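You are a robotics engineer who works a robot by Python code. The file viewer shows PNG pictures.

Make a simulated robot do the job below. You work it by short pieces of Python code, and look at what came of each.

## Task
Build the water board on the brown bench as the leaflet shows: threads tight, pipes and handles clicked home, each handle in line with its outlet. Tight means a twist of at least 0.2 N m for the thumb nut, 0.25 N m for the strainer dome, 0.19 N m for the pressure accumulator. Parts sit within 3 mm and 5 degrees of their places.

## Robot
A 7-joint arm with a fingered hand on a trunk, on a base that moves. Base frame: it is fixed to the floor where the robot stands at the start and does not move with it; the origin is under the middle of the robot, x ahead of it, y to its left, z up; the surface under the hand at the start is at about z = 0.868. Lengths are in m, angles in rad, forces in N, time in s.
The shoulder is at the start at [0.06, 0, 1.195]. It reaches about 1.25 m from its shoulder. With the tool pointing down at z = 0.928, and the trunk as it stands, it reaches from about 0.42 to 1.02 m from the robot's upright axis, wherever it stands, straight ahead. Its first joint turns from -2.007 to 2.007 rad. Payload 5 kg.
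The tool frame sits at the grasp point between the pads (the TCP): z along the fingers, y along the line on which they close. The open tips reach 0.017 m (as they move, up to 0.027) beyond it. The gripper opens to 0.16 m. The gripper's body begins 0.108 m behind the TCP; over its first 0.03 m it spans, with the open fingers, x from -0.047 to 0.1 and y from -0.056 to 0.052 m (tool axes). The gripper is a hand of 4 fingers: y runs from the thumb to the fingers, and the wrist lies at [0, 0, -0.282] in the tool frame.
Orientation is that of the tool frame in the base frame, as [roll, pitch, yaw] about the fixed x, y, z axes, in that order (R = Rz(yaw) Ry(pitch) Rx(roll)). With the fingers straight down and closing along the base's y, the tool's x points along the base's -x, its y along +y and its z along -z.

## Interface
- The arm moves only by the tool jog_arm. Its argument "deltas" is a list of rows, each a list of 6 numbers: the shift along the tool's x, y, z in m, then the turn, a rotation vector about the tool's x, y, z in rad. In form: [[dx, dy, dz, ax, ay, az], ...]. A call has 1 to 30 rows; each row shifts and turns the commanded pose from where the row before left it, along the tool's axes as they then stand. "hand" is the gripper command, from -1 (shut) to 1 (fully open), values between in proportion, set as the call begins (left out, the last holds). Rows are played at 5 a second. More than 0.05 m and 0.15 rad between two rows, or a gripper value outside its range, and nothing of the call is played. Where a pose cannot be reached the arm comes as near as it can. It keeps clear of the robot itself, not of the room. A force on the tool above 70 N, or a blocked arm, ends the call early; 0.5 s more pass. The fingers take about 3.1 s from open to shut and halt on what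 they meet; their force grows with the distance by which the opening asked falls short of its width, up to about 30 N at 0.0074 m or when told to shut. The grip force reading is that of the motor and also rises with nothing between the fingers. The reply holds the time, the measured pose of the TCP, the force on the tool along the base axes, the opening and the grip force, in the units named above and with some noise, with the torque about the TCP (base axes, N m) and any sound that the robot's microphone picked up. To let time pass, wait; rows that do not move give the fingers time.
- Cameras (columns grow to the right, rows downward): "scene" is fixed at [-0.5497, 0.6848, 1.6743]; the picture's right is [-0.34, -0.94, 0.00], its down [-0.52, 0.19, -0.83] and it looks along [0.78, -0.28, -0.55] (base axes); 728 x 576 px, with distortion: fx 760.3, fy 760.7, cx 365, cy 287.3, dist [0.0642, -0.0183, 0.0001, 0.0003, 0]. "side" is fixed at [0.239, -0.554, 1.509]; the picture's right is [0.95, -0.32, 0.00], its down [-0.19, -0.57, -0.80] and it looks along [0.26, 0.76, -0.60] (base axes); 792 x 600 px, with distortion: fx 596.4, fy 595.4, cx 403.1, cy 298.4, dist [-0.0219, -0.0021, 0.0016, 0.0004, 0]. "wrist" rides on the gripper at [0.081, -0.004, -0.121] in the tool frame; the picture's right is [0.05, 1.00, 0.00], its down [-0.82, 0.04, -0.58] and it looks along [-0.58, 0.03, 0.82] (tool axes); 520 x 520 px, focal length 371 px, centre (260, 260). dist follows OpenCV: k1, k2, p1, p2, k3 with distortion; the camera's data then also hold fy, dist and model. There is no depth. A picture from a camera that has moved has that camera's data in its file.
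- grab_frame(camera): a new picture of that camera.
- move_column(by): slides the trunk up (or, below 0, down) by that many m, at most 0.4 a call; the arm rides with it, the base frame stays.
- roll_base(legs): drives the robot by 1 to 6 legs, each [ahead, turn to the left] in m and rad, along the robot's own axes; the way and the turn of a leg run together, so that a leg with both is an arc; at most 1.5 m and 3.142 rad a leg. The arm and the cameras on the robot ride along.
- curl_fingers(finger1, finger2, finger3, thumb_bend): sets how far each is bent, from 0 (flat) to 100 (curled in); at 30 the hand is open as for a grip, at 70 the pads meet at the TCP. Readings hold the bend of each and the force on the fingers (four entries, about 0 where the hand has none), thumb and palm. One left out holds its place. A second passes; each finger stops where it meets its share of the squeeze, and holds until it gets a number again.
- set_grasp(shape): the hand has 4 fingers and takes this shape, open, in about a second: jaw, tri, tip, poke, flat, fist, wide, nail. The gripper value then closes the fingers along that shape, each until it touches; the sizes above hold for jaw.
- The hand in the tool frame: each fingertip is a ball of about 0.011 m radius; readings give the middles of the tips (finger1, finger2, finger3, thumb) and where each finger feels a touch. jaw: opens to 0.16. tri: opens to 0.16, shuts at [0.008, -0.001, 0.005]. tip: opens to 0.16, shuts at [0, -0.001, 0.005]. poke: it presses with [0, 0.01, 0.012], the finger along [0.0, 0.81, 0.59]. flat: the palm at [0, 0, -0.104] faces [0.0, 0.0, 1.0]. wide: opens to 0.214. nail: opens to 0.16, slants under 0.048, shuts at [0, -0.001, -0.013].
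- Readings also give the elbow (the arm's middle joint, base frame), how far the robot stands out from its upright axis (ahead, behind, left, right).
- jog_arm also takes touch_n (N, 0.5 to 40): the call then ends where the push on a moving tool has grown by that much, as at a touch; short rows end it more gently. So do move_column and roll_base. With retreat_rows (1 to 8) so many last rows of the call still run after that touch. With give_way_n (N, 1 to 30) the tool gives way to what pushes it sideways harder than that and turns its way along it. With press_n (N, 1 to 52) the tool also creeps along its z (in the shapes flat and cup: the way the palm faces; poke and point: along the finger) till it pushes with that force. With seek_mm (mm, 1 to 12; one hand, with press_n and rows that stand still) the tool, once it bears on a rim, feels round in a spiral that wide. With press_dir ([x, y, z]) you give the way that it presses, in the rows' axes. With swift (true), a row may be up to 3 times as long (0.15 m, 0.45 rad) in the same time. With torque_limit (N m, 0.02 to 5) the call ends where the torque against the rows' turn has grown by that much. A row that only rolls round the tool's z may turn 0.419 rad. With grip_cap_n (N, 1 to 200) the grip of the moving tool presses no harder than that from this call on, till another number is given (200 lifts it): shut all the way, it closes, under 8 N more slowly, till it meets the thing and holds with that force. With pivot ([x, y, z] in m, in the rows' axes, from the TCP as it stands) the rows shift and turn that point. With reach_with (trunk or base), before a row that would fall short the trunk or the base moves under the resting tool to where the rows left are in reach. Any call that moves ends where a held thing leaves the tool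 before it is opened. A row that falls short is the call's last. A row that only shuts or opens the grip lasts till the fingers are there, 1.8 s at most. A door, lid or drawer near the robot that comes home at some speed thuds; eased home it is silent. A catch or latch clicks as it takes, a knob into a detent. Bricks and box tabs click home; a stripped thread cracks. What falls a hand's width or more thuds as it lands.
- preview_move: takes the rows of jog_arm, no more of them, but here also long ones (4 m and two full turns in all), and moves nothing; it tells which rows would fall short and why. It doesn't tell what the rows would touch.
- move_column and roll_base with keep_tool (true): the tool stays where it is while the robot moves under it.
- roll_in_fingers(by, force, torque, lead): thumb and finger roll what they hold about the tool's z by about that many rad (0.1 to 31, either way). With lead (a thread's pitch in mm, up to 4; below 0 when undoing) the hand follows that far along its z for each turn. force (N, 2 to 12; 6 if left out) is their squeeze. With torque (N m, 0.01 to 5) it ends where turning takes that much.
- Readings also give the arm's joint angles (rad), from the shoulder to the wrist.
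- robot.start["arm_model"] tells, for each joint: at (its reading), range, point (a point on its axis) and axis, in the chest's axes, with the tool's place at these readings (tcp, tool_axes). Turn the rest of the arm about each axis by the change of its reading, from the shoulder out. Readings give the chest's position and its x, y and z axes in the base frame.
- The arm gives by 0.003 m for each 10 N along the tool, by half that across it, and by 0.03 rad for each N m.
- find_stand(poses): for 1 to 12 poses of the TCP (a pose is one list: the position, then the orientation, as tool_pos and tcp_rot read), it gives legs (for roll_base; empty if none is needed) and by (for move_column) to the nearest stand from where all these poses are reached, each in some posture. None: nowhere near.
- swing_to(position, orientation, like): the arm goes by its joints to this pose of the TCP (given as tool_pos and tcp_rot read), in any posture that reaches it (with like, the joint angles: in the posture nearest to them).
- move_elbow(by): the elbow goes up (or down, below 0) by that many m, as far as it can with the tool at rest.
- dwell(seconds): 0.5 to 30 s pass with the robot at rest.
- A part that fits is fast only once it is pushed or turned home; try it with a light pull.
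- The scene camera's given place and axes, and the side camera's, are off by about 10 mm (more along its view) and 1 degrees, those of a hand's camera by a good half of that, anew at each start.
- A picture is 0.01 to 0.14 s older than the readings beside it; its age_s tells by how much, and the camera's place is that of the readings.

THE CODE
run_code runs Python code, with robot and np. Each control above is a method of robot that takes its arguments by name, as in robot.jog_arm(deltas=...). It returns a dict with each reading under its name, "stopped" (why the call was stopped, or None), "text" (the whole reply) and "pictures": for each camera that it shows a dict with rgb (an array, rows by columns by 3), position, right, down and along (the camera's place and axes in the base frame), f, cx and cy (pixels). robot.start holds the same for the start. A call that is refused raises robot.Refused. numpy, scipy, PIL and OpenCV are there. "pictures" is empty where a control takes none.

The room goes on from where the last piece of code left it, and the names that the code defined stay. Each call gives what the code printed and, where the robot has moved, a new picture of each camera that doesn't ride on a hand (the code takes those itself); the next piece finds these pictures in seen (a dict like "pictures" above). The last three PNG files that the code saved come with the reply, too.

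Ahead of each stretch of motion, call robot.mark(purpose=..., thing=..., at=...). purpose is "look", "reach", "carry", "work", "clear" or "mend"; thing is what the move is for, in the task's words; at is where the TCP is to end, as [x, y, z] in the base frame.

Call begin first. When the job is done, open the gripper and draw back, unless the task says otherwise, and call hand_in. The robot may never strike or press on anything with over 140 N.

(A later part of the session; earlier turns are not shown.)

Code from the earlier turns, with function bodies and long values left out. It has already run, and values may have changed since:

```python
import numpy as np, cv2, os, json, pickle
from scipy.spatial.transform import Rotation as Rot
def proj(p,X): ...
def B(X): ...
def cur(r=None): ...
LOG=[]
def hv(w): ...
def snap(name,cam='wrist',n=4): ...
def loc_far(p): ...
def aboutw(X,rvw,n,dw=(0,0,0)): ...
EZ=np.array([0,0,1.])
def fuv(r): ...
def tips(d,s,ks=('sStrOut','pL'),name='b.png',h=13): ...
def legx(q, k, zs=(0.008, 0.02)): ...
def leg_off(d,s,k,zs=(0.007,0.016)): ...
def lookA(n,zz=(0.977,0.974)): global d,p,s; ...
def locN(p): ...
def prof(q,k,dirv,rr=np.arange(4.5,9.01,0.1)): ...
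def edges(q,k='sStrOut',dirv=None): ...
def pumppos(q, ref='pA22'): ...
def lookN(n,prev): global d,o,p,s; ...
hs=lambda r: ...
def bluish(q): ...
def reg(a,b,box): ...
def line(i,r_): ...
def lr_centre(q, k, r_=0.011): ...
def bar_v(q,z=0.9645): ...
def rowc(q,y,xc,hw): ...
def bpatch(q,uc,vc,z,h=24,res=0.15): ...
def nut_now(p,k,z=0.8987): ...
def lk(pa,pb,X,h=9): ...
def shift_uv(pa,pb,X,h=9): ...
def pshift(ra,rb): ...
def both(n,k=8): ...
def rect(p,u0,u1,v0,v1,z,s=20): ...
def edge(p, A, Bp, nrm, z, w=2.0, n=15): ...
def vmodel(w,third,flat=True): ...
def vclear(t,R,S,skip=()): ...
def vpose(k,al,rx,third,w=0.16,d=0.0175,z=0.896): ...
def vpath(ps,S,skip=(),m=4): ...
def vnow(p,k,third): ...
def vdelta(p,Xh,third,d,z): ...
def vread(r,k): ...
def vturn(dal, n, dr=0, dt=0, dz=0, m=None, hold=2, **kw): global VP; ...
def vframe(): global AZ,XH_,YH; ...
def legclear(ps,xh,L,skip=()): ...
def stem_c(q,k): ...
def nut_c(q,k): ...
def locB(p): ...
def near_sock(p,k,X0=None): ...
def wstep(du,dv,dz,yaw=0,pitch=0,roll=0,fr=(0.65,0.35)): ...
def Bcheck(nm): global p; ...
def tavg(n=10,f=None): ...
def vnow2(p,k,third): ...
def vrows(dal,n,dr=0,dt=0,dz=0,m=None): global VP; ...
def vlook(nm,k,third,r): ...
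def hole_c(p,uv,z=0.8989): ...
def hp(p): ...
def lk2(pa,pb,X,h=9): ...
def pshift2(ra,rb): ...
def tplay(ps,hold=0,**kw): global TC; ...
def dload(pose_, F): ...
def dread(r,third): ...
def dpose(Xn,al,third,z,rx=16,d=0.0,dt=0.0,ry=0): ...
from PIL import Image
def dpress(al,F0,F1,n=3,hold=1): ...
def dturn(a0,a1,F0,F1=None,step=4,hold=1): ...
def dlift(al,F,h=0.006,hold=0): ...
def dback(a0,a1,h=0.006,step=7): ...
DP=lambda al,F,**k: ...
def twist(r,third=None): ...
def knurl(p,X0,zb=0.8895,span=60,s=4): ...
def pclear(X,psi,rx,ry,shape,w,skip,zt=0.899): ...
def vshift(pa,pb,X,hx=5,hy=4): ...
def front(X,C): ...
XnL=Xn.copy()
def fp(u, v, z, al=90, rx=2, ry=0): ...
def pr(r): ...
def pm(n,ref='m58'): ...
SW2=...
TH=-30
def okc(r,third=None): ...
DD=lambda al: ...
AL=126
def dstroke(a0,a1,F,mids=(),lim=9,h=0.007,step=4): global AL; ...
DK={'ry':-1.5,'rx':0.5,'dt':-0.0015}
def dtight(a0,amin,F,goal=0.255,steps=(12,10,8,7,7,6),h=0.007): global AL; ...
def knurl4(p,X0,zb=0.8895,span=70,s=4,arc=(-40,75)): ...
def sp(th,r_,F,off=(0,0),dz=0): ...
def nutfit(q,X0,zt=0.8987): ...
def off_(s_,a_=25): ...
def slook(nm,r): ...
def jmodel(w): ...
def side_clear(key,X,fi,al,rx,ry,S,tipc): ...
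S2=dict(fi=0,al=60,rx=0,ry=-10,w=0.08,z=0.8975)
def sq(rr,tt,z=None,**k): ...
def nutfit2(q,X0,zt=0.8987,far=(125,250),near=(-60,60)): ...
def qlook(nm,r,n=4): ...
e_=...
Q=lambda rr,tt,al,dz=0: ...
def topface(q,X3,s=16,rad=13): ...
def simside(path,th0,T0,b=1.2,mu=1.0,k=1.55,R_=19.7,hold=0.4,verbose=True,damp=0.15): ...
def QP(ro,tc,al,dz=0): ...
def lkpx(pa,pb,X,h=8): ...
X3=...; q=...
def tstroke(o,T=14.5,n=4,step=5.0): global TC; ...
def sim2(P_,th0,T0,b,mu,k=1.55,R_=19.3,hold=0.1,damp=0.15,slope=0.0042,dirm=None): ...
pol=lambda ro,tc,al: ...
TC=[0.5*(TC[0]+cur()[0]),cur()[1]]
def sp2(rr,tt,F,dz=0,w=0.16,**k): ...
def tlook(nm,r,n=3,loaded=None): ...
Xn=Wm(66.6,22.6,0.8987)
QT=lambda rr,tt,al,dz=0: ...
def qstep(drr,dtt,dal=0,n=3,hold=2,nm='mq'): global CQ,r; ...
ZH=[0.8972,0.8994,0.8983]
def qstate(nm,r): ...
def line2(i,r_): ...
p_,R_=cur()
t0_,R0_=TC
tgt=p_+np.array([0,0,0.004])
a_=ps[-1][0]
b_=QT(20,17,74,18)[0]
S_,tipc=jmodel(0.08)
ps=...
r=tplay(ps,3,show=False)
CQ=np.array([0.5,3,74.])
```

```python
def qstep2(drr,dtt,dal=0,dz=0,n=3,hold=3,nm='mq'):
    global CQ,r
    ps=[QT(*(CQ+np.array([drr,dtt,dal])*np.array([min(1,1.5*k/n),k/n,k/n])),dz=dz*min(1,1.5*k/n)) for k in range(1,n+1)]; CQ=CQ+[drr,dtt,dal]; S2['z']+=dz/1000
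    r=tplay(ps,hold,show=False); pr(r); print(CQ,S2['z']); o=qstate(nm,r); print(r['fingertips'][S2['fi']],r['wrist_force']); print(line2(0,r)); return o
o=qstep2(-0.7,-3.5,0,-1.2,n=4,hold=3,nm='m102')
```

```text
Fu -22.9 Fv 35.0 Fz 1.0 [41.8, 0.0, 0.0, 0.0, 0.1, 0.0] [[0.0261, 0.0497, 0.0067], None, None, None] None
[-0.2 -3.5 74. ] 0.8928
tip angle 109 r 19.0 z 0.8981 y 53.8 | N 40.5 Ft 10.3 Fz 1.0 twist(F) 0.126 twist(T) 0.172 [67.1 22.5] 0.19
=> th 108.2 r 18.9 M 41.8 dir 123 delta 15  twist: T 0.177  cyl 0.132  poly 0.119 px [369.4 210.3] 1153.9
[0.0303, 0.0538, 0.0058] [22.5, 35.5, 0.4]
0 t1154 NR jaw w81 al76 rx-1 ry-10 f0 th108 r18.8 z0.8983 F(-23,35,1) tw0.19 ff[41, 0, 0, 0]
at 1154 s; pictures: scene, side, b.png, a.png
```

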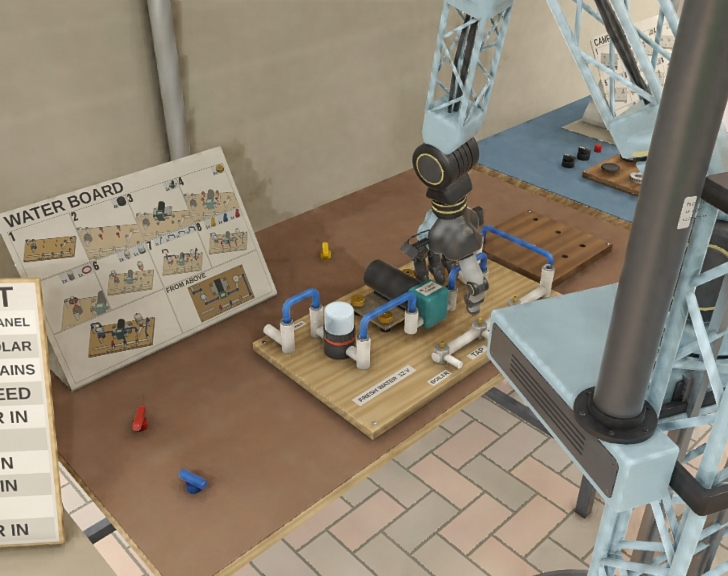

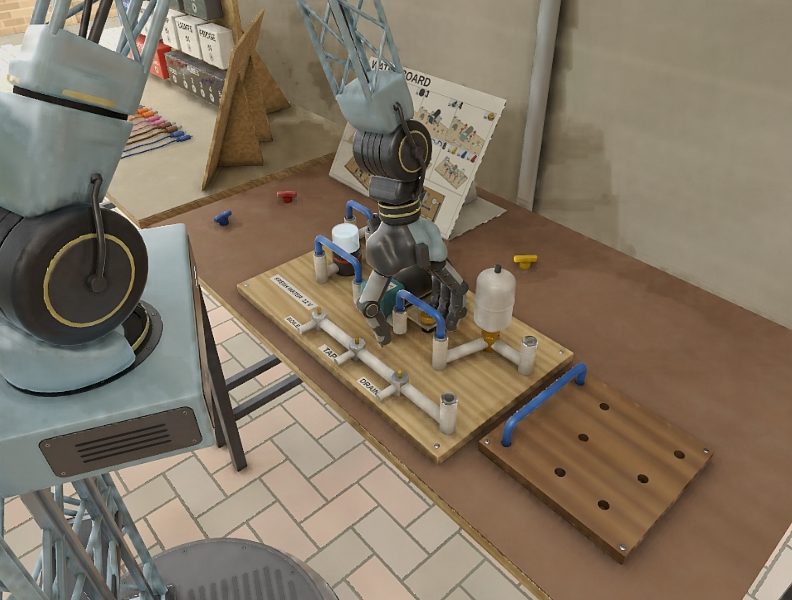

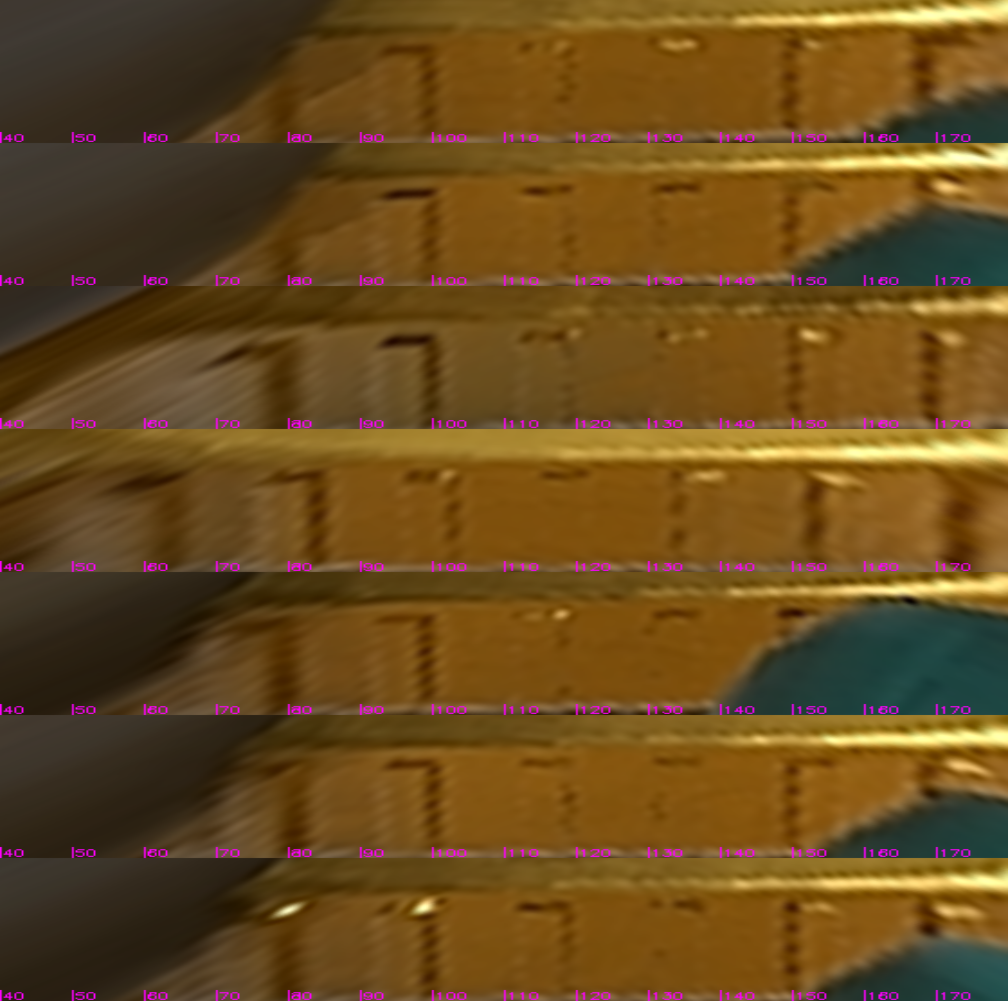

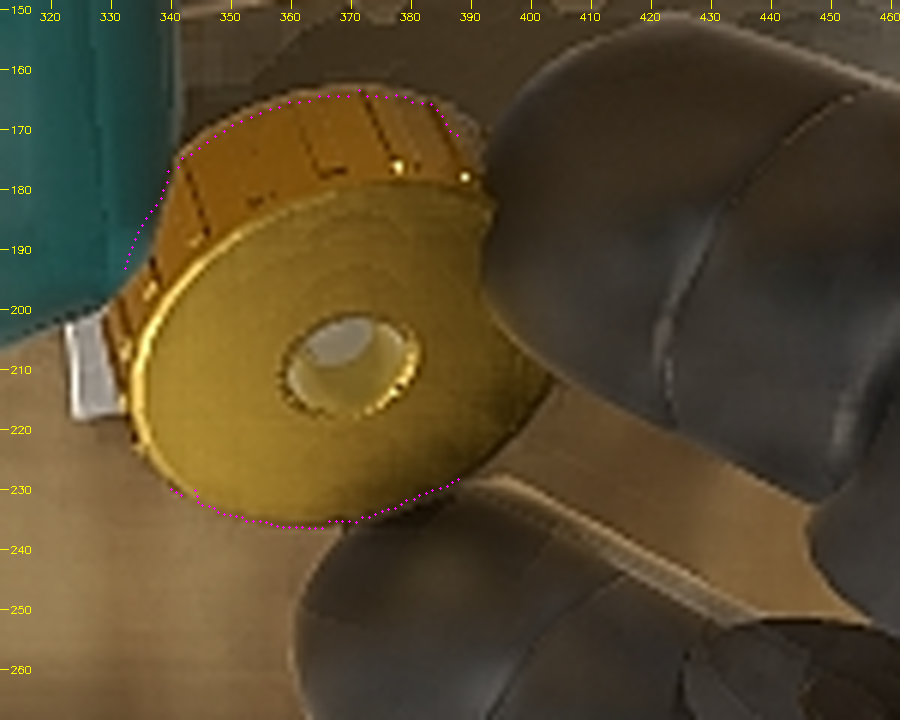

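```python
o=qstep2(0,-2.5,0,-1.0,n=3,hold=3,nm='m103')
```

```text
Fu -27.1 Fv 37.8 Fz 0.5 [45.4, 0.1, 0.0, 0.0, 0.1, 0.1] [[0.0262, 0.0491, 0.0064], None, None, None] None
[-0.2 -6.  74. ] 0.8918
tip angle 108 r 18.7 z 0.8977 y 53.8 | N 44.3 Ft 14.4 Fz 0.5 twist(F) 0.175 twist(T) 0.213 [65.5 21.6] 0.27
=> th 107.6 r 18.6 M 46.6 dir 126 delta 18  twist: T 0.208  cyl 0.176  poly 0.173 px [370.1 209.6] 1155.2
[0.0303, 0.0538, 0.0058] [23.8, 39.7, 0.4]
0 t1155 NR jaw w81 al76 rx-2 ry-10 f0 th106 r17.9 z0.8984 F(-27,38,1) tw0.22 ff[45, 0, 0, 0]
at 1155 s; pictures: scene, side, b.png, a.png
```

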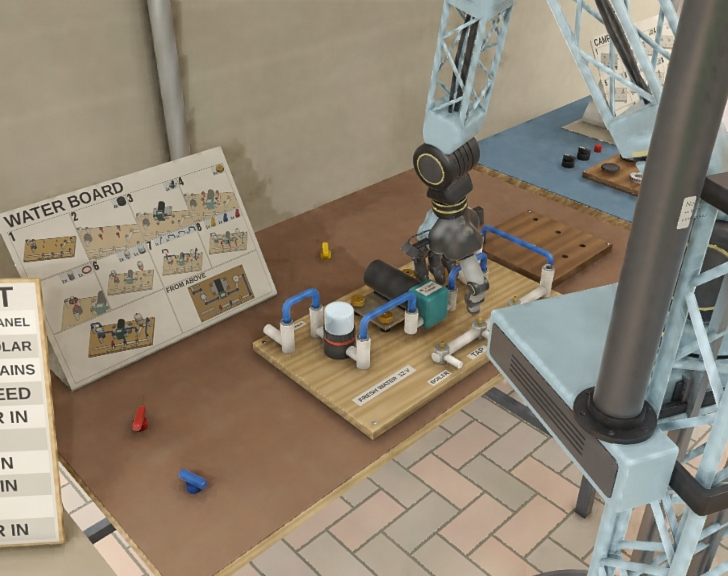

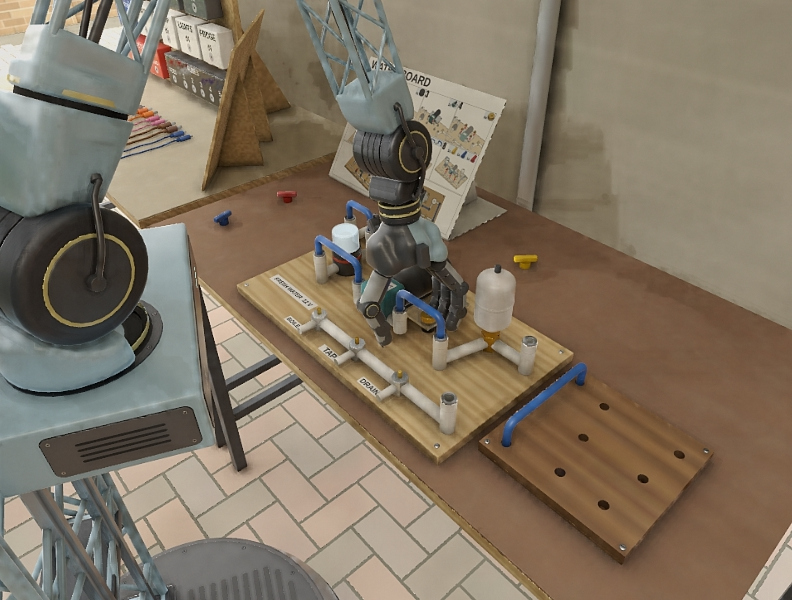

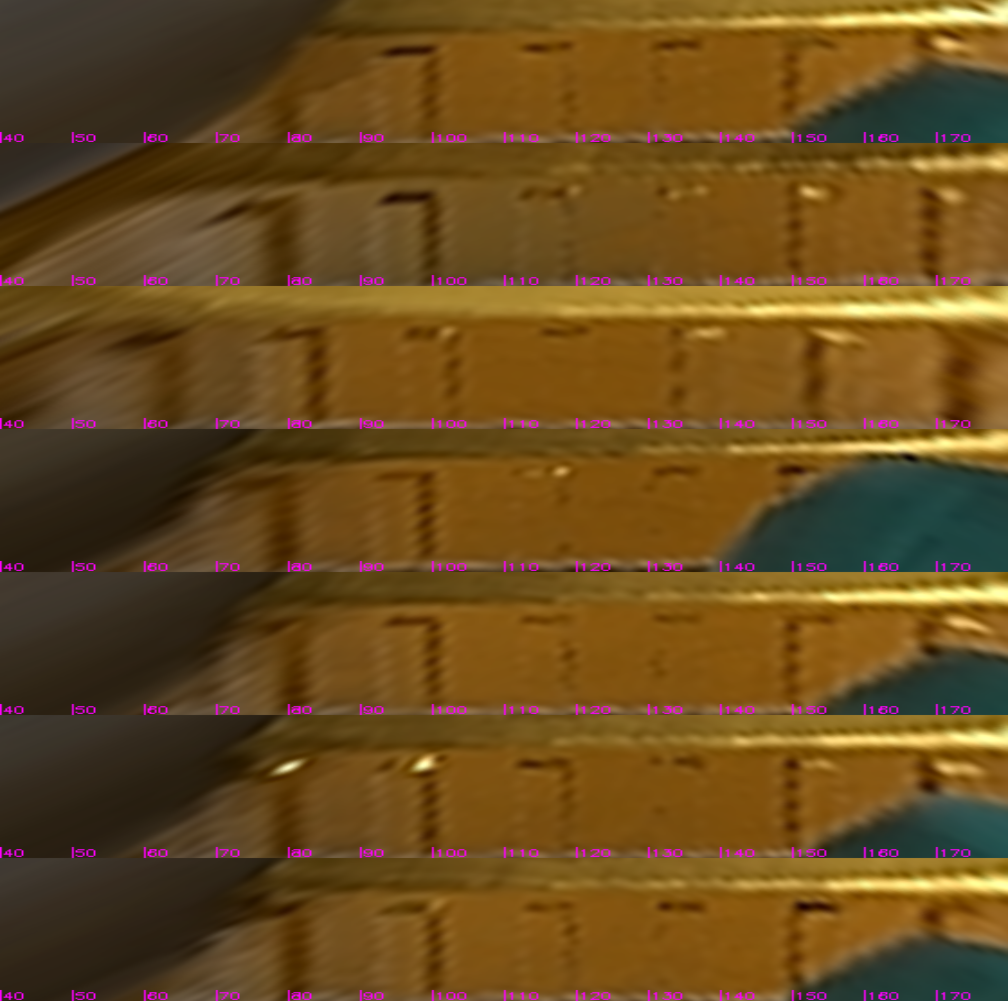

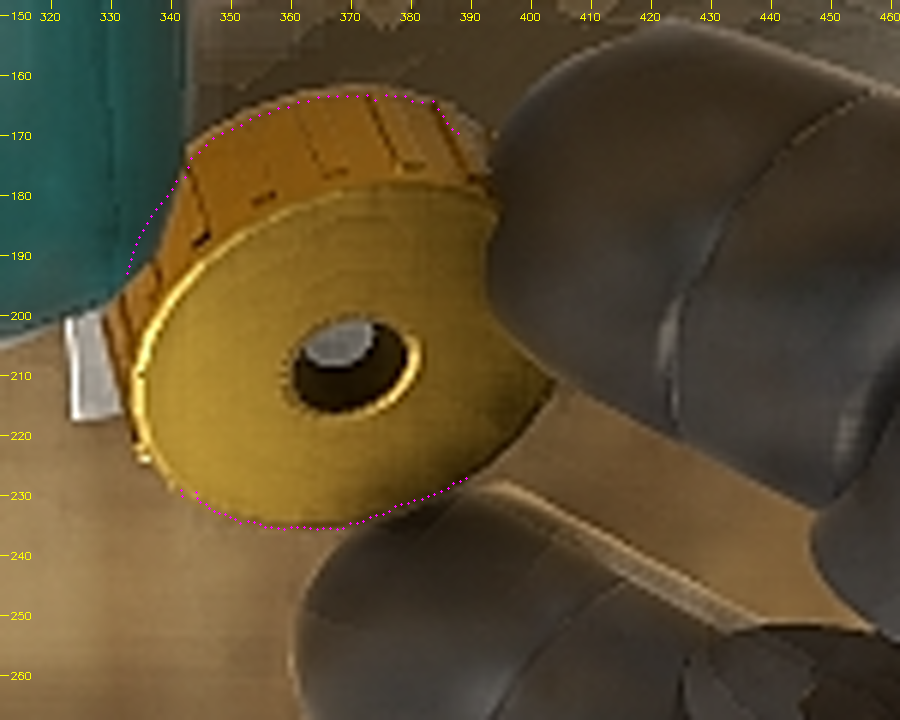

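```python
o=qstep2(0,-2.5,0,-1.0,n=3,hold=3,nm='m104')
```

```text
Fu -31.5 Fv 38.1 Fz 2.7 [47.1, 0.1, 0.1, 0.1, 0.1, 0.0] [[0.0261, 0.0503, 0.0063], None, None, None] None
[-0.2 -8.5 74. ] 0.8908
tip angle 108 r 18.9 z 0.8985 y 53.8 | N 46.1 Ft 17.8 Fz 2.7 twist(F) 0.217 twist(T) 0.253 [67.7 22.4] 0.24
=> th 106.4 r 18.8 M 49.4 dir 130 delta 23  twist: T 0.278  cyl 0.237  poly 0.265 px [369.3 208.8] 1156.5
[0.0303, 0.0538, 0.0058] [21.9, 42.7, 3.6]
0 t1156 NR jaw w81 al77 rx-2 ry-10 f0 th111 r18.2 z0.8985 F(-31,38,3) tw0.21 ff[47, 0, 0, 0]
at 1157 s; pictures: scene, side, b.png, a.png
```

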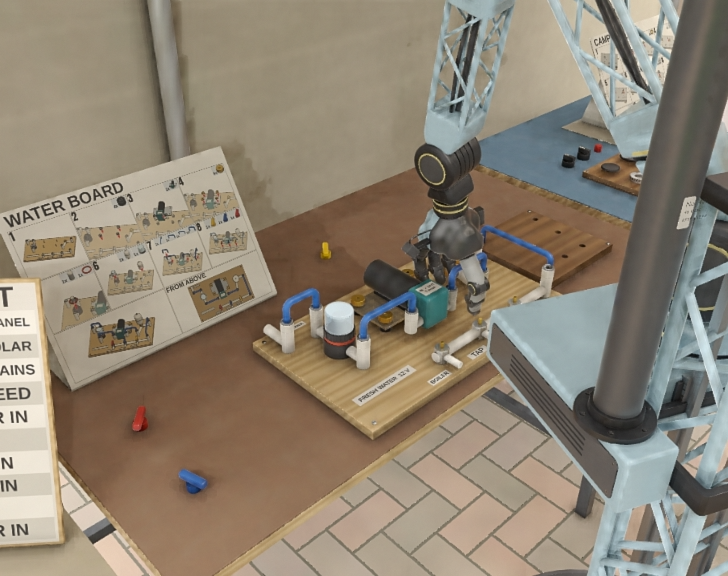

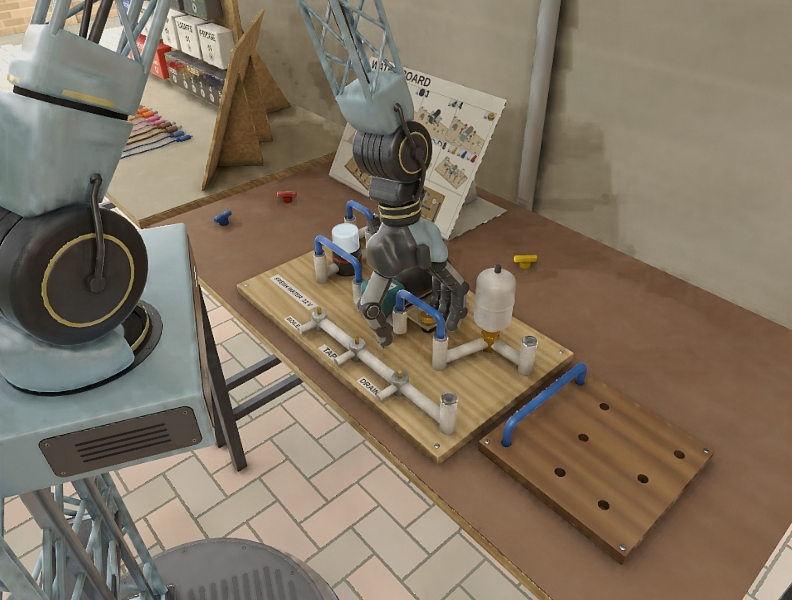

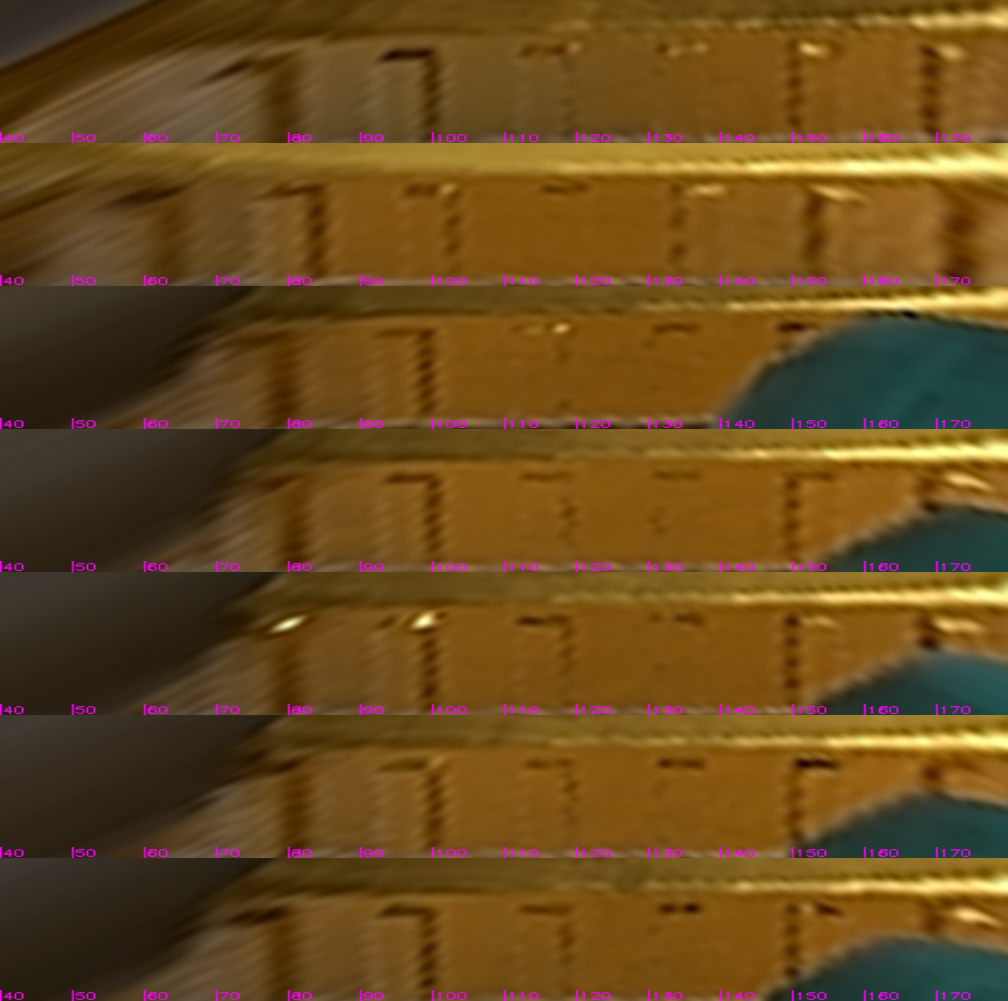

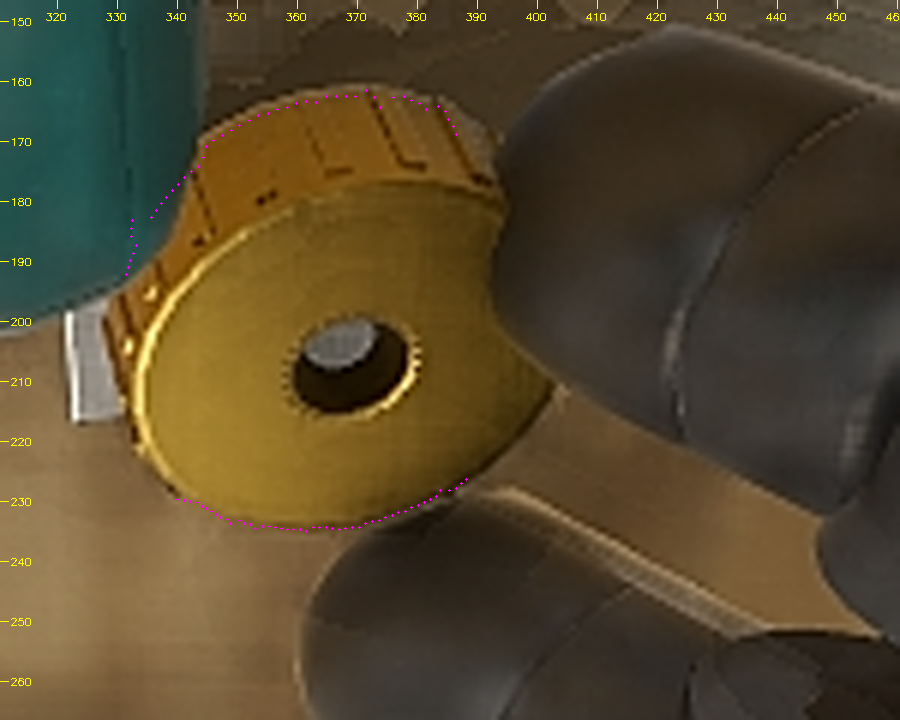

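```python
o=qstep2(-1.8,-2.2,0,-0.6,n=3,hold=3,nm='m105')
```

```text
Fu -34.4 Fv 39.0 Fz 5.4 [50.4, 0.1, 0.0, 0.1, 0.1, 0.0] [[0.0261, 0.0502, 0.0057], None, None, None] None
[ -2.  -10.7  74. ] 0.8902
tip angle 107 r 18.3 z 0.8982 y 54.5 | N 47.4 Ft 21.3 Fz 5.4 twist(F) 0.259 twist(T) 0.282 [65.7 23.8] 0.27
=> th 106.5 r 18.2 M 52.0 dir 131 delta 25  twist: T 0.290  cyl 0.267  poly 0.292 px [373.1 208.6] 1157.8
[0.0302, 0.0545, 0.0053] [23.3, 47.2, 4.9]
0 t1158 NR jaw w81 al77 rx-2 ry-10 f0 th105 r19.3 z0.8978 F(-34,39,5) tw0.33 ff[50, 0, 0, 0]
at 1158 s; pictures: scene, side, b.png, a.png
```

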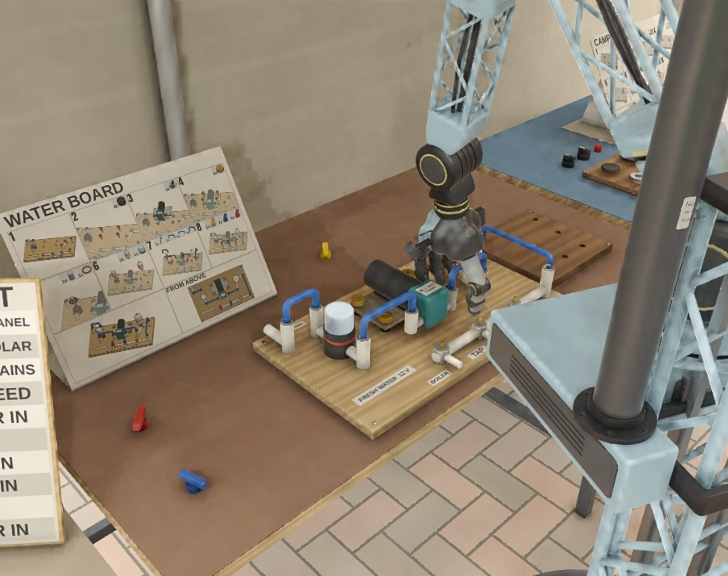

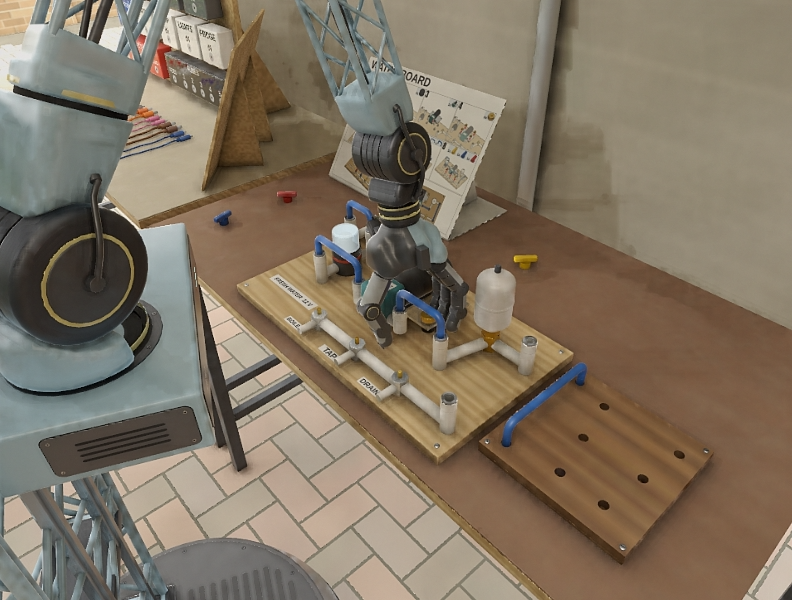

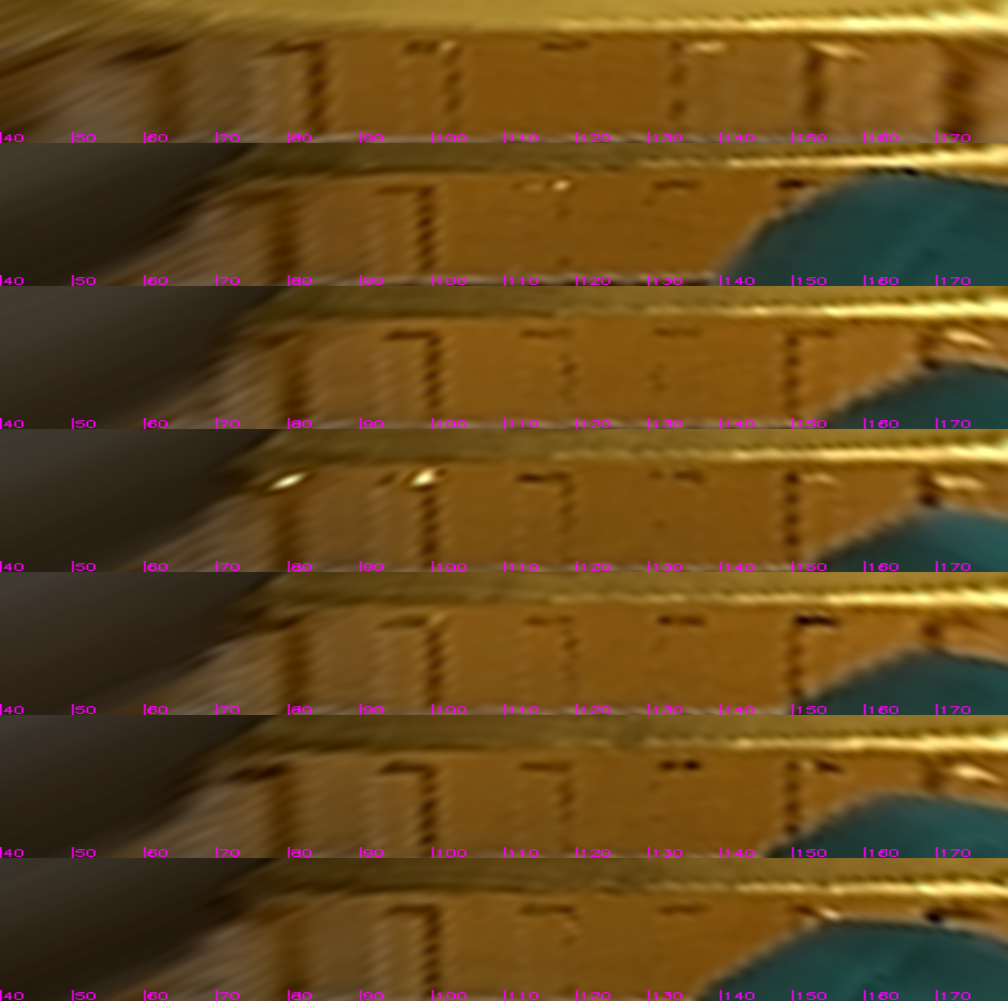

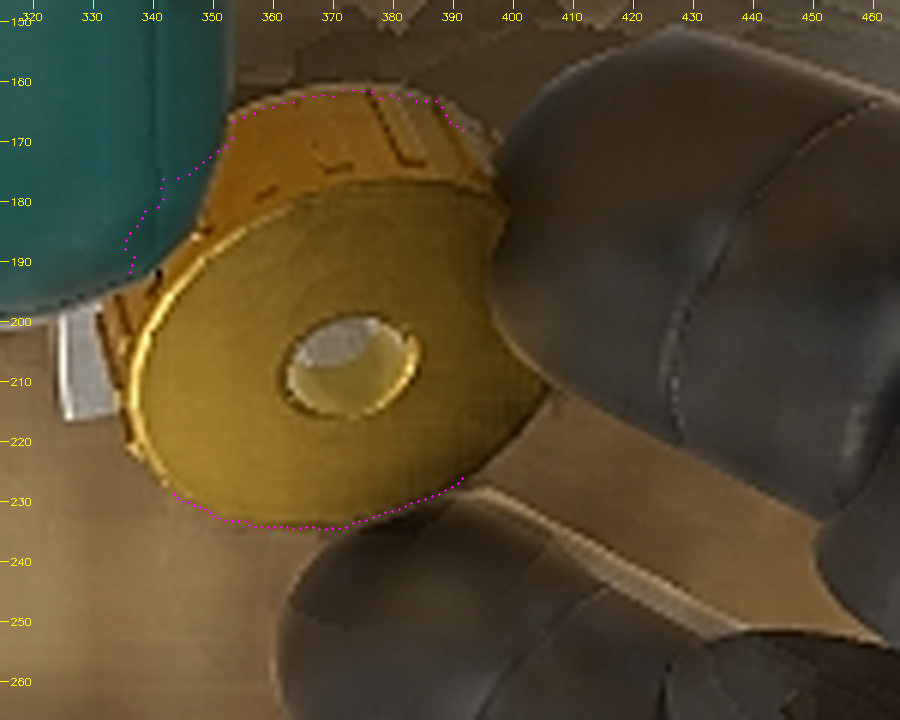

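```python
print(DK,TH,AL,XnL,B(XnL))
for i in range(400,431): print(line2(i,LOG[i]))
```

```text
{'ry': -1.5, 'rx': 0.5, 'dt': -0.0015} -30 82 [0.4641 0.2695 0.8989] [-65.4729  23.5379 898.9   ]
400 t999 NL jaw w160 al87 rx17 ry2 f2 th37 r19.3 z0.9036 F(1,7,7) tw-0.03 ff[0, 5, 8, 0]
401 t1000 NL jaw w160 al90 rx12 ry1 f2 th18 r17.1 z0.9225 F(-0,0,-0) tw-0.03 ff[0, 0, 0, 0]
402 t1002 NL jaw w160 al108 rx5 ry2 f0 th-163 r44.1 z0.9148 F(0,-0,0) tw-0.02 ff[0, 0, 0, 0]
403 t1003 NL jaw w160 al108 rx4 ry1 f2 th21 r16.7 z0.9096 F(-0,-6,16) tw-0.00 ff[0, 2, 13, 0]
404 t1006 NL jaw w160 al80 rx5 ry1 f2 th-6 r15.7 z0.9081 F(-0,1,13) tw-0.04 ff[0, 5, 8, 0]
405 t1008 NL jaw w160 al52 rx5 ry1 f2 th-29 r16.2 z0.9075 F(-0,1,13) tw0.01 ff[0, 3, 10, 0]
406 t1009 NL jaw w160 al52 rx5 ry1 f1 th143 r15.5 z0.9152 F(0,0,0) tw0.03 ff[0, 0, 0, 0]
407 t1012 NL jaw w160 al108 rx5 ry1 f1 th-160 r14.0 z0.9087 F(2,-3,14) tw0.15 ff[0, 10, 2, 0]
408 t1013 NL jaw w160 al80 rx5 ry1 f1 th164 r13.4 z0.9100 F(1,-3,14) tw0.01 ff[0, 9, 4, 0]
409 t1016 NL jaw w160 al50 rx5 ry1 f1 th132 r15.5 z0.9093 F(0,-1,13) tw0.07 ff[0, 6, 6, 0]
410 t1017 NL jaw w160 al50 rx5 ry1 f0 th138 r44.1 z0.9169 F(-0,-1,-1) tw0.10 ff[0, 0, 0, 0]
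411 t1020 NL jaw w160 al108 rx5 ry1 f2 th30 r15.0 z0.9090 F(1,-4,14) tw0.01 ff[0, 6, 7, 0]
412 t1022 NL jaw w160 al80 rx4 ry1 f2 th9 r16.8 z0.9076 F(-1,-1,12) tw0.02 ff[0, 5, 6, 0]
413 t1024 NL jaw w160 al50 rx4 ry1 f2 th-26 r15.6 z0.9083 F(1,1,12) tw0.02 ff[0, 5, 8, 0]
414 t1025 NL jaw w160 al50 rx4 ry1 f0 th136 r43.5 z0.9161 F(-1,0,0) tw-0.03 ff[0, 0, 0, 0]
415 t1028 NL jaw w160 al108 rx4 ry1 f1 th-173 r15.4 z0.9076 F(0,-2,12) tw-0.09 ff[0, 6, 6, 0]
416 t1032 NL jaw w160 al50 rx4 ry1 f1 th126 r15.2 z0.9073 F(0,0,13) tw0.01 ff[0, 7, 6, 0]
417 t1033 NL jaw w160 al50 rx5 ry1 f0 th136 r43.0 z0.9143 F(-0,1,-0) tw-0.05 ff[0, 0, 0, 0]
418 t1036 NL jaw w160 al108 rx4 ry1 f1 th-174 r15.6 z0.9078 F(-1,-2,11) tw-0.02 ff[0, 5, 5, 0]
419 t1039 NL jaw w160 al50 rx4 ry1 f1 th128 r16.2 z0.9076 F(1,1,12) tw0.02 ff[0, 6, 5, 0]
420 t1040 NL jaw w160 al50 rx5 ry1 f0 th136 r43.3 z0.9148 F(0,0,-0) tw-0.00 ff[0, 0, 0, 0]
421 t1043 NL jaw w160 al100 rx4 ry0 f1 th175 r14.7 z0.9075 F(0,-3,15) tw0.01 ff[0, 8, 5, 0]
422 t1045 NL jaw w159 al85 rx4 ry1 f2 th6 r17.0 z0.9059 F(-1,-1,2) tw-0.06 ff[0, 0, 1, 0]
423 t1048 NR jaw w159 al90 rx2 ry-0 f2 th-25 r45.7 z0.9101 F(1,3,2) tw0.20 ff[0, 1, 2, 0]
424 t1050 NR jaw w160 al90 rx2 ry0 f0 th-147 r27.8 z0.9107 F(0,0,-0) tw-0.02 ff[0, 0, 0, 0]
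425 t1051 NR jaw w160 al89 rx2 ry0 f1 th-68 r14.5 z0.9116 F(8,-1,2) tw0.41 ff[0, 0, 0, 0]
426 t1052 NR jaw w160 al88 rx2 ry1 f0 th-157 r26.1 z0.9133 F(11,-3,5) tw0.57 ff[0, 0, 0, 0]
427 t1053 NR jaw w160 al88 rx2 ry1 f0 th-161 r27.4 z0.9147 F(12,-3,5) tw0.64 ff[0, 0, 0, 0]
428 t1054 NR jaw w160 al90 rx2 ry0 f1 th-19 r14.0 z0.9124 F(0,-0,0) tw0.03 ff[0, 0, 0, 0]
429 t1056 NR jaw w160 al126 rx1 ry-0 f1 th52 r15.0 z0.9071 F(1,-1,9) tw0.04 ff[3, 5, 0, 0]
430 t1059 NR jaw w160 al102 rx1 ry-1 f1 th28 r14.5 z0.9066 F(-1,2,7) tw0.06 ff[3, 4, 0, 0]
at 1158 s; pictures: none, as the robot has not moved
```

```python
zb=S2['z']; S2['z']=0.8965; dz0=(zb-0.8965)*1000
un=[]
A=np.array([-2,-10.7,dz0]); Bq=np.array([1.5,-1,-3.0]); Cq=np.array([15.5,10,-0.5]); Dq=np.array([21,14,1.0])
for a_,b_,n in ((A,Bq,3),(Bq,Cq,8),(Cq,Dq,2)):
    for k in range(1,n+1):
        x=a_+(b_-a_)*k/n; un.append(QT(x[0],x[1],74,x[2]))
up=[sq(22,12,0.905,al=74),sq(22,10,0.92,al=75,ry=-9),sq(22,8,0.94,al=77,ry=-6),sq(22,8,0.958,al=80,ry=-3),sq(22,10,0.972,al=83,ry=0)]
S_,tipc=jmodel(0.08)
print([vclear(t,R,S_,('stNR','plate'))[:2] for t,R in un[-3:]+up])
XnR=Xn.copy()
def DPL(al,F,**k):
    return dload(dpose(XnL,al,30,0.9085,**{'ry':-0.5,'rx':0.7,'d':0.0035,**k}),F)
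tE,RE=DPL(108,0)
print(B(up[-1][0]),B(tE))
w0=up[-1]; w1=(tE+EZ*0.064,RE)
def lerp(a,b,n):
    rv=Rot.from_matrix(a[1].T@b[1]).as_rotvec(); return [(a[0]+(b[0]-a[0])*k/n,a[1]@Rot.from_rotvec(rv*k/n).as_matrix()) for k in range(1,n+1)]
cr=lerp(w0,w1,9); dn=[(tE+EZ*h,RE) for h in (0.05,0.033,0.018,0.009,0.005)]
for k,(t,R) in enumerate(cr+dn):
    w=min(0.16,0.08+0.01*(k+1)); print(k,np.round(B(t)),vclear(t,R,jmodel(w)[0],('stNL',))[:2],vclear(t,R,SW2,('stNL',))[:2])
```

```text
[(10.1, 'acc'), (9.7, 'acc'), (9.0, 'pR'), (9.2, 'acc'), (6.8, 'acc'), (3.7, 'acc'), (2.4, 'acc'), (3.6, 'acc')]
[ 82.9147  -8.6223 978.    ] [-52.7837 -64.2577 915.4802]
0 [ 68. -15. 978.] (21.1, 'acc') (19.1, 'acc')
1 [ 53. -21. 978.] (21.6, 'motor') (22.1, 'motor')
2 [ 38. -27. 978.] (17.0, 'motor') (17.0, 'motor')
3 [ 23. -33. 979.] (18.0, 'motor') (18.4, 'motor')
4 [  8. -40. 979.] (16.9, 'motor') (17.0, 'motor')
5 [ -8. -46. 979.] (17.7, 'motor') (17.6, 'motor')
6 [-23. -52. 979.] (18.3, 'motor') (18.7, 'motor')
7 [-38. -58. 979.] (25.7, 'motor') (25.9, 'motor')
8 [-53. -64. 979.] (23.2, 'pipeA') (23.4, 'pipeA')
9 [-53. -64. 965.] (22.6, 'pipeA') (22.8, 'pipeA')
10 [-53. -64. 948.] (18.5, 'motor') (18.7, 'motor')
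11 [-53. -64. 933.] (13.5, 'motor') (13.7, 'motor')
12 [-53. -64. 924.] (10.5, 'pipeA') (10.5, 'pipeA')
13 [-53. -64. 920.] (7.4, 'pipeA') (7.4, 'pipeA')
at 1158 s; pictures: none, as the robot has not moved
```

```python
up=[sq(22,13,0.905,al=74),sq(21,13,0.92,al=75,ry=-10),sq(20,14,0.94,al=77,ry=-8),sq(20,17,0.958,al=80,ry=-6),sq(20,24,0.972,al=83,ry=-3)]
cl=[vclear(t,R,S_,('stNR','plate'))[:2] for t,R in up]; print(cl); assert min(c[0] for c in cl)>6
robot.mark(purpose='clear',thing='near-right thumb nut',at=[float(x) for x in up[-1][0]])
r=tplay(un,1,show=False); pr(r); print(r['fingertips'][0]); o=qlook('m106',r)
assert max(r['finger forces'][:4])<6
r=tplay(up,0,show=False); pr(r)
cr=lerp(up[-1],w1,8); dn=[(tE+EZ*h,RE) for h in (0.05,0.033,0.018,0.010)]
robot.mark(purpose='reach',thing='near-left thumb nut',at=[float(x) for x in tE])
r=tplay(cr+dn,1,show=False,hand=1.0); pr(r); print(r['fingertips'],r['gripper_width'])
q=snap('m107','wrist',3); Image.fromarray(q['rgb']).resize((1040,1040),Image.BICUBIC).save('c.png')
X3,E,e_=nutfit2(q,XnL,far=(125,250)); print(B(X3),e_)
```

```text
[(9.0, 'pR'), (10.2, 'acc'), (10.8, 'acc'), (13.0, 'acc'), (16.5, 'pipeB')]
Fu 0.4 Fv 7.9 Fz -1.2 [6.9, 0.1, 0.0, 0.0, 0.0, 0.0] [[0.0254, 0.0332, 0.0057], None, None, None] None
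[0.03, 0.0391, 0.0047]
tip angle 118 r 20.3 z 0.8993 y 39.1 | N 6.7 Ft -4.1 Fz -1.2 twist(F) -0.050 twist(T) -0.003 [66.7 23. ] 0.2
Traceback (most recent call last):
  File "code518", line 5, in <module>
    assert max(r['finger forces'][:4])<6
           ^^^^^^^^^^^^^^^^^^^^^^^^^^^^^
AssertionError
at 1161 s; pictures: scene, side, b.png, a.png
```

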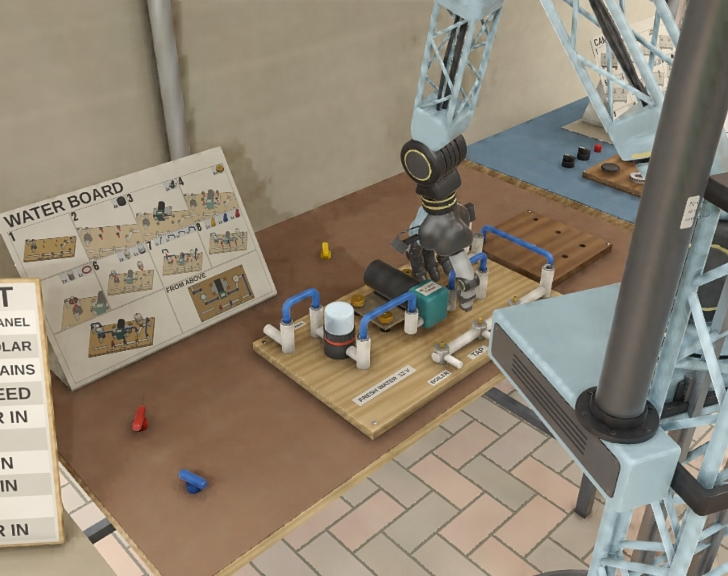

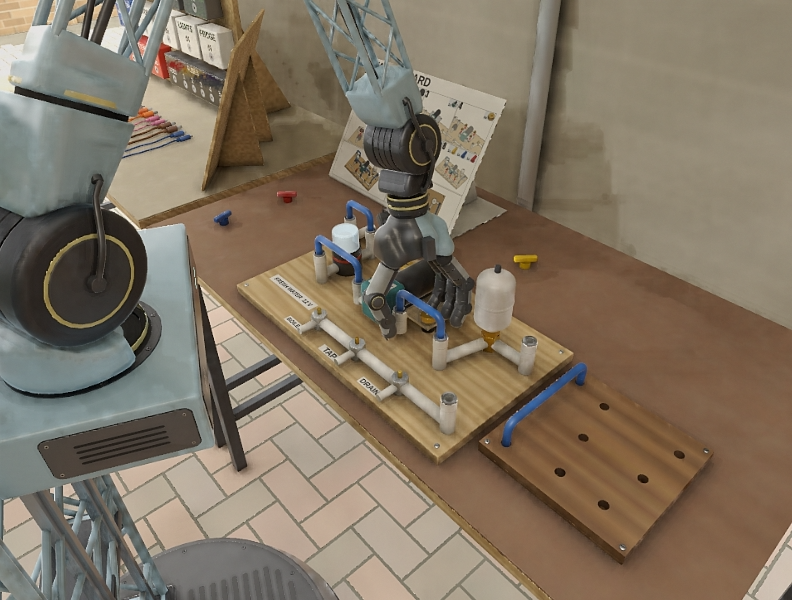

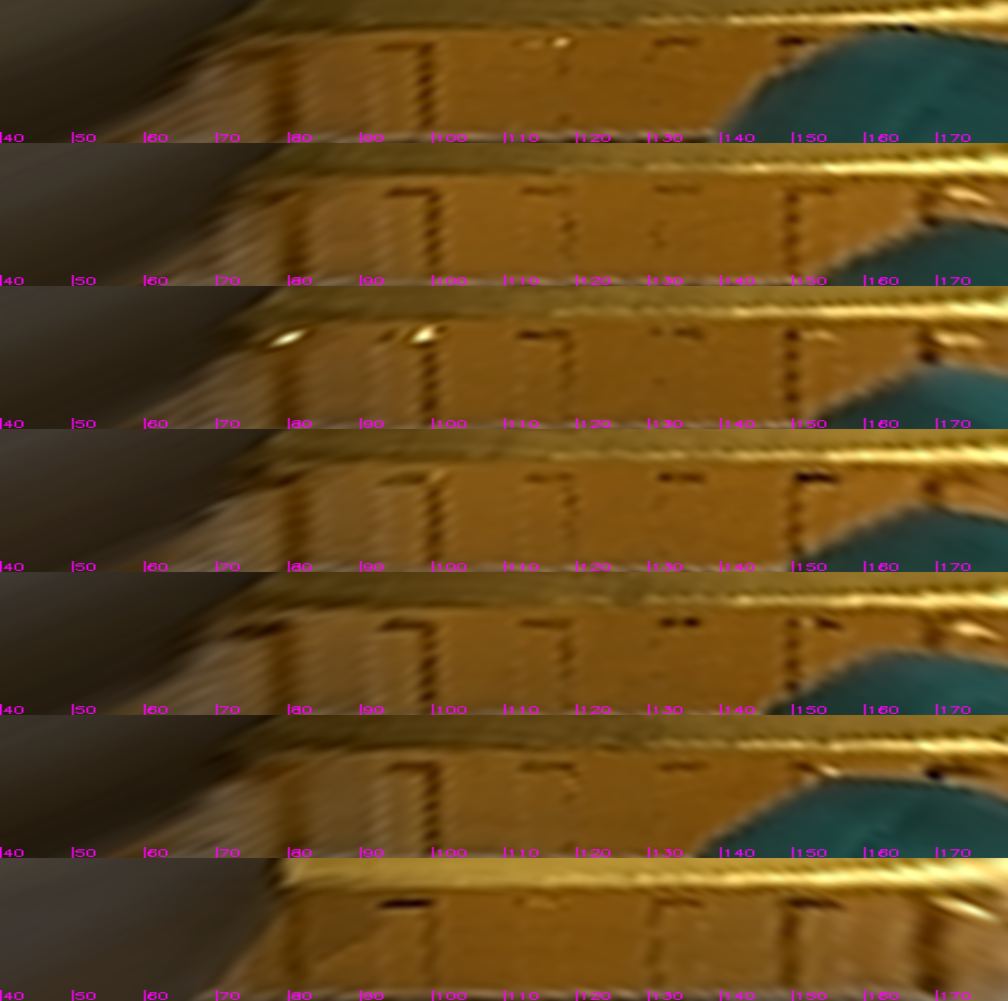

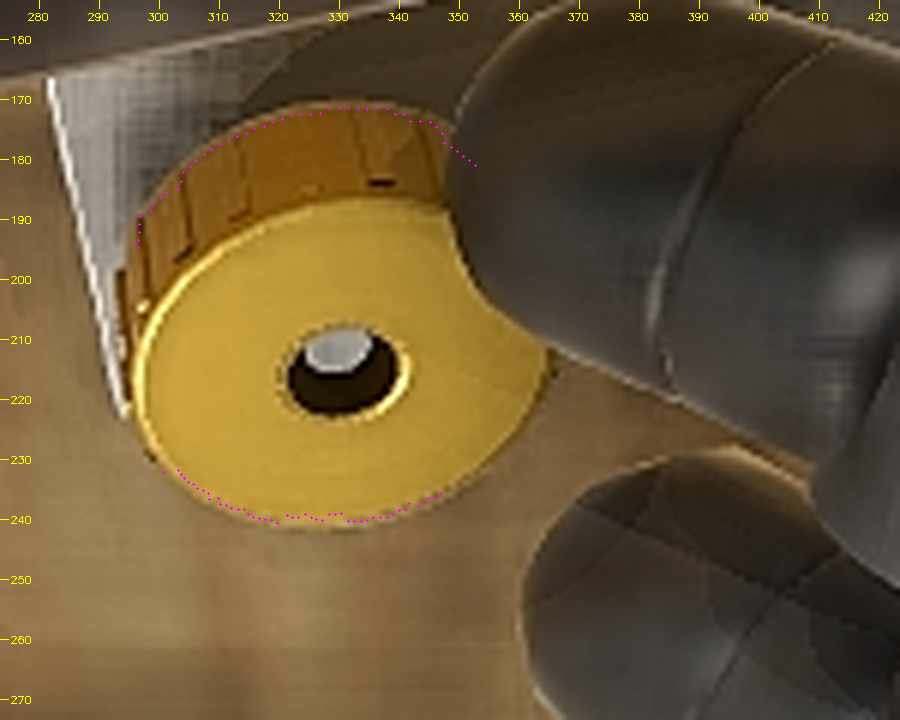

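```python
r=tplay([un[-1],sq(23,13,0.900,al=74)]+up,0,show=False,hand=hv(0.085)); pr(r); print(r['fingertips'][0])
cr=lerp(up[-1],w1,8); dn=[(tE+EZ*h,RE) for h in (0.05,0.033,0.018,0.010)]
robot.mark(purpose='reach',thing='near-left thumb nut',at=[float(x) for x in tE])
r=tplay(cr+dn,1,show=False,hand=1.0); pr(r); print(r['fingertips'],r['gripper_width'])
q=snap('m107','wrist',3); Image.fromarray(q['rgb']).resize((1040,1040),Image.BICUBIC).save('c.png')
print(proj(q,XnL)); print(line2(0,r))
```

```text
Fu -0.4 Fv -0.0 Fz -0.6 [0.1, 0.1, 0.0, 0.1, 0.0, 0.1] None None
[0.0302, 0.0529, 0.0072]
Fu 0.1 Fv 0.2 Fz 0.1 [0.0, 0.0, 0.0, 0.0, 0.1, 0.0] None None
[[0.0305, 0.0901, 0.0059], [0.0005, 0.0918, 0.0059], [-0.0302, 0.0914, 0.0056], [0.0001, -0.0929, 0.0036]] 0.1597
[448.776  265.9867]
0 t1166 NL jaw w160 al108 rx1 ry-1 f0 th-166 r47.2 z0.9195 F(0,0,0) tw-0.00 ff[0, 0, 0, 0]
at 1167 s; pictures: scene, side, c.png
```

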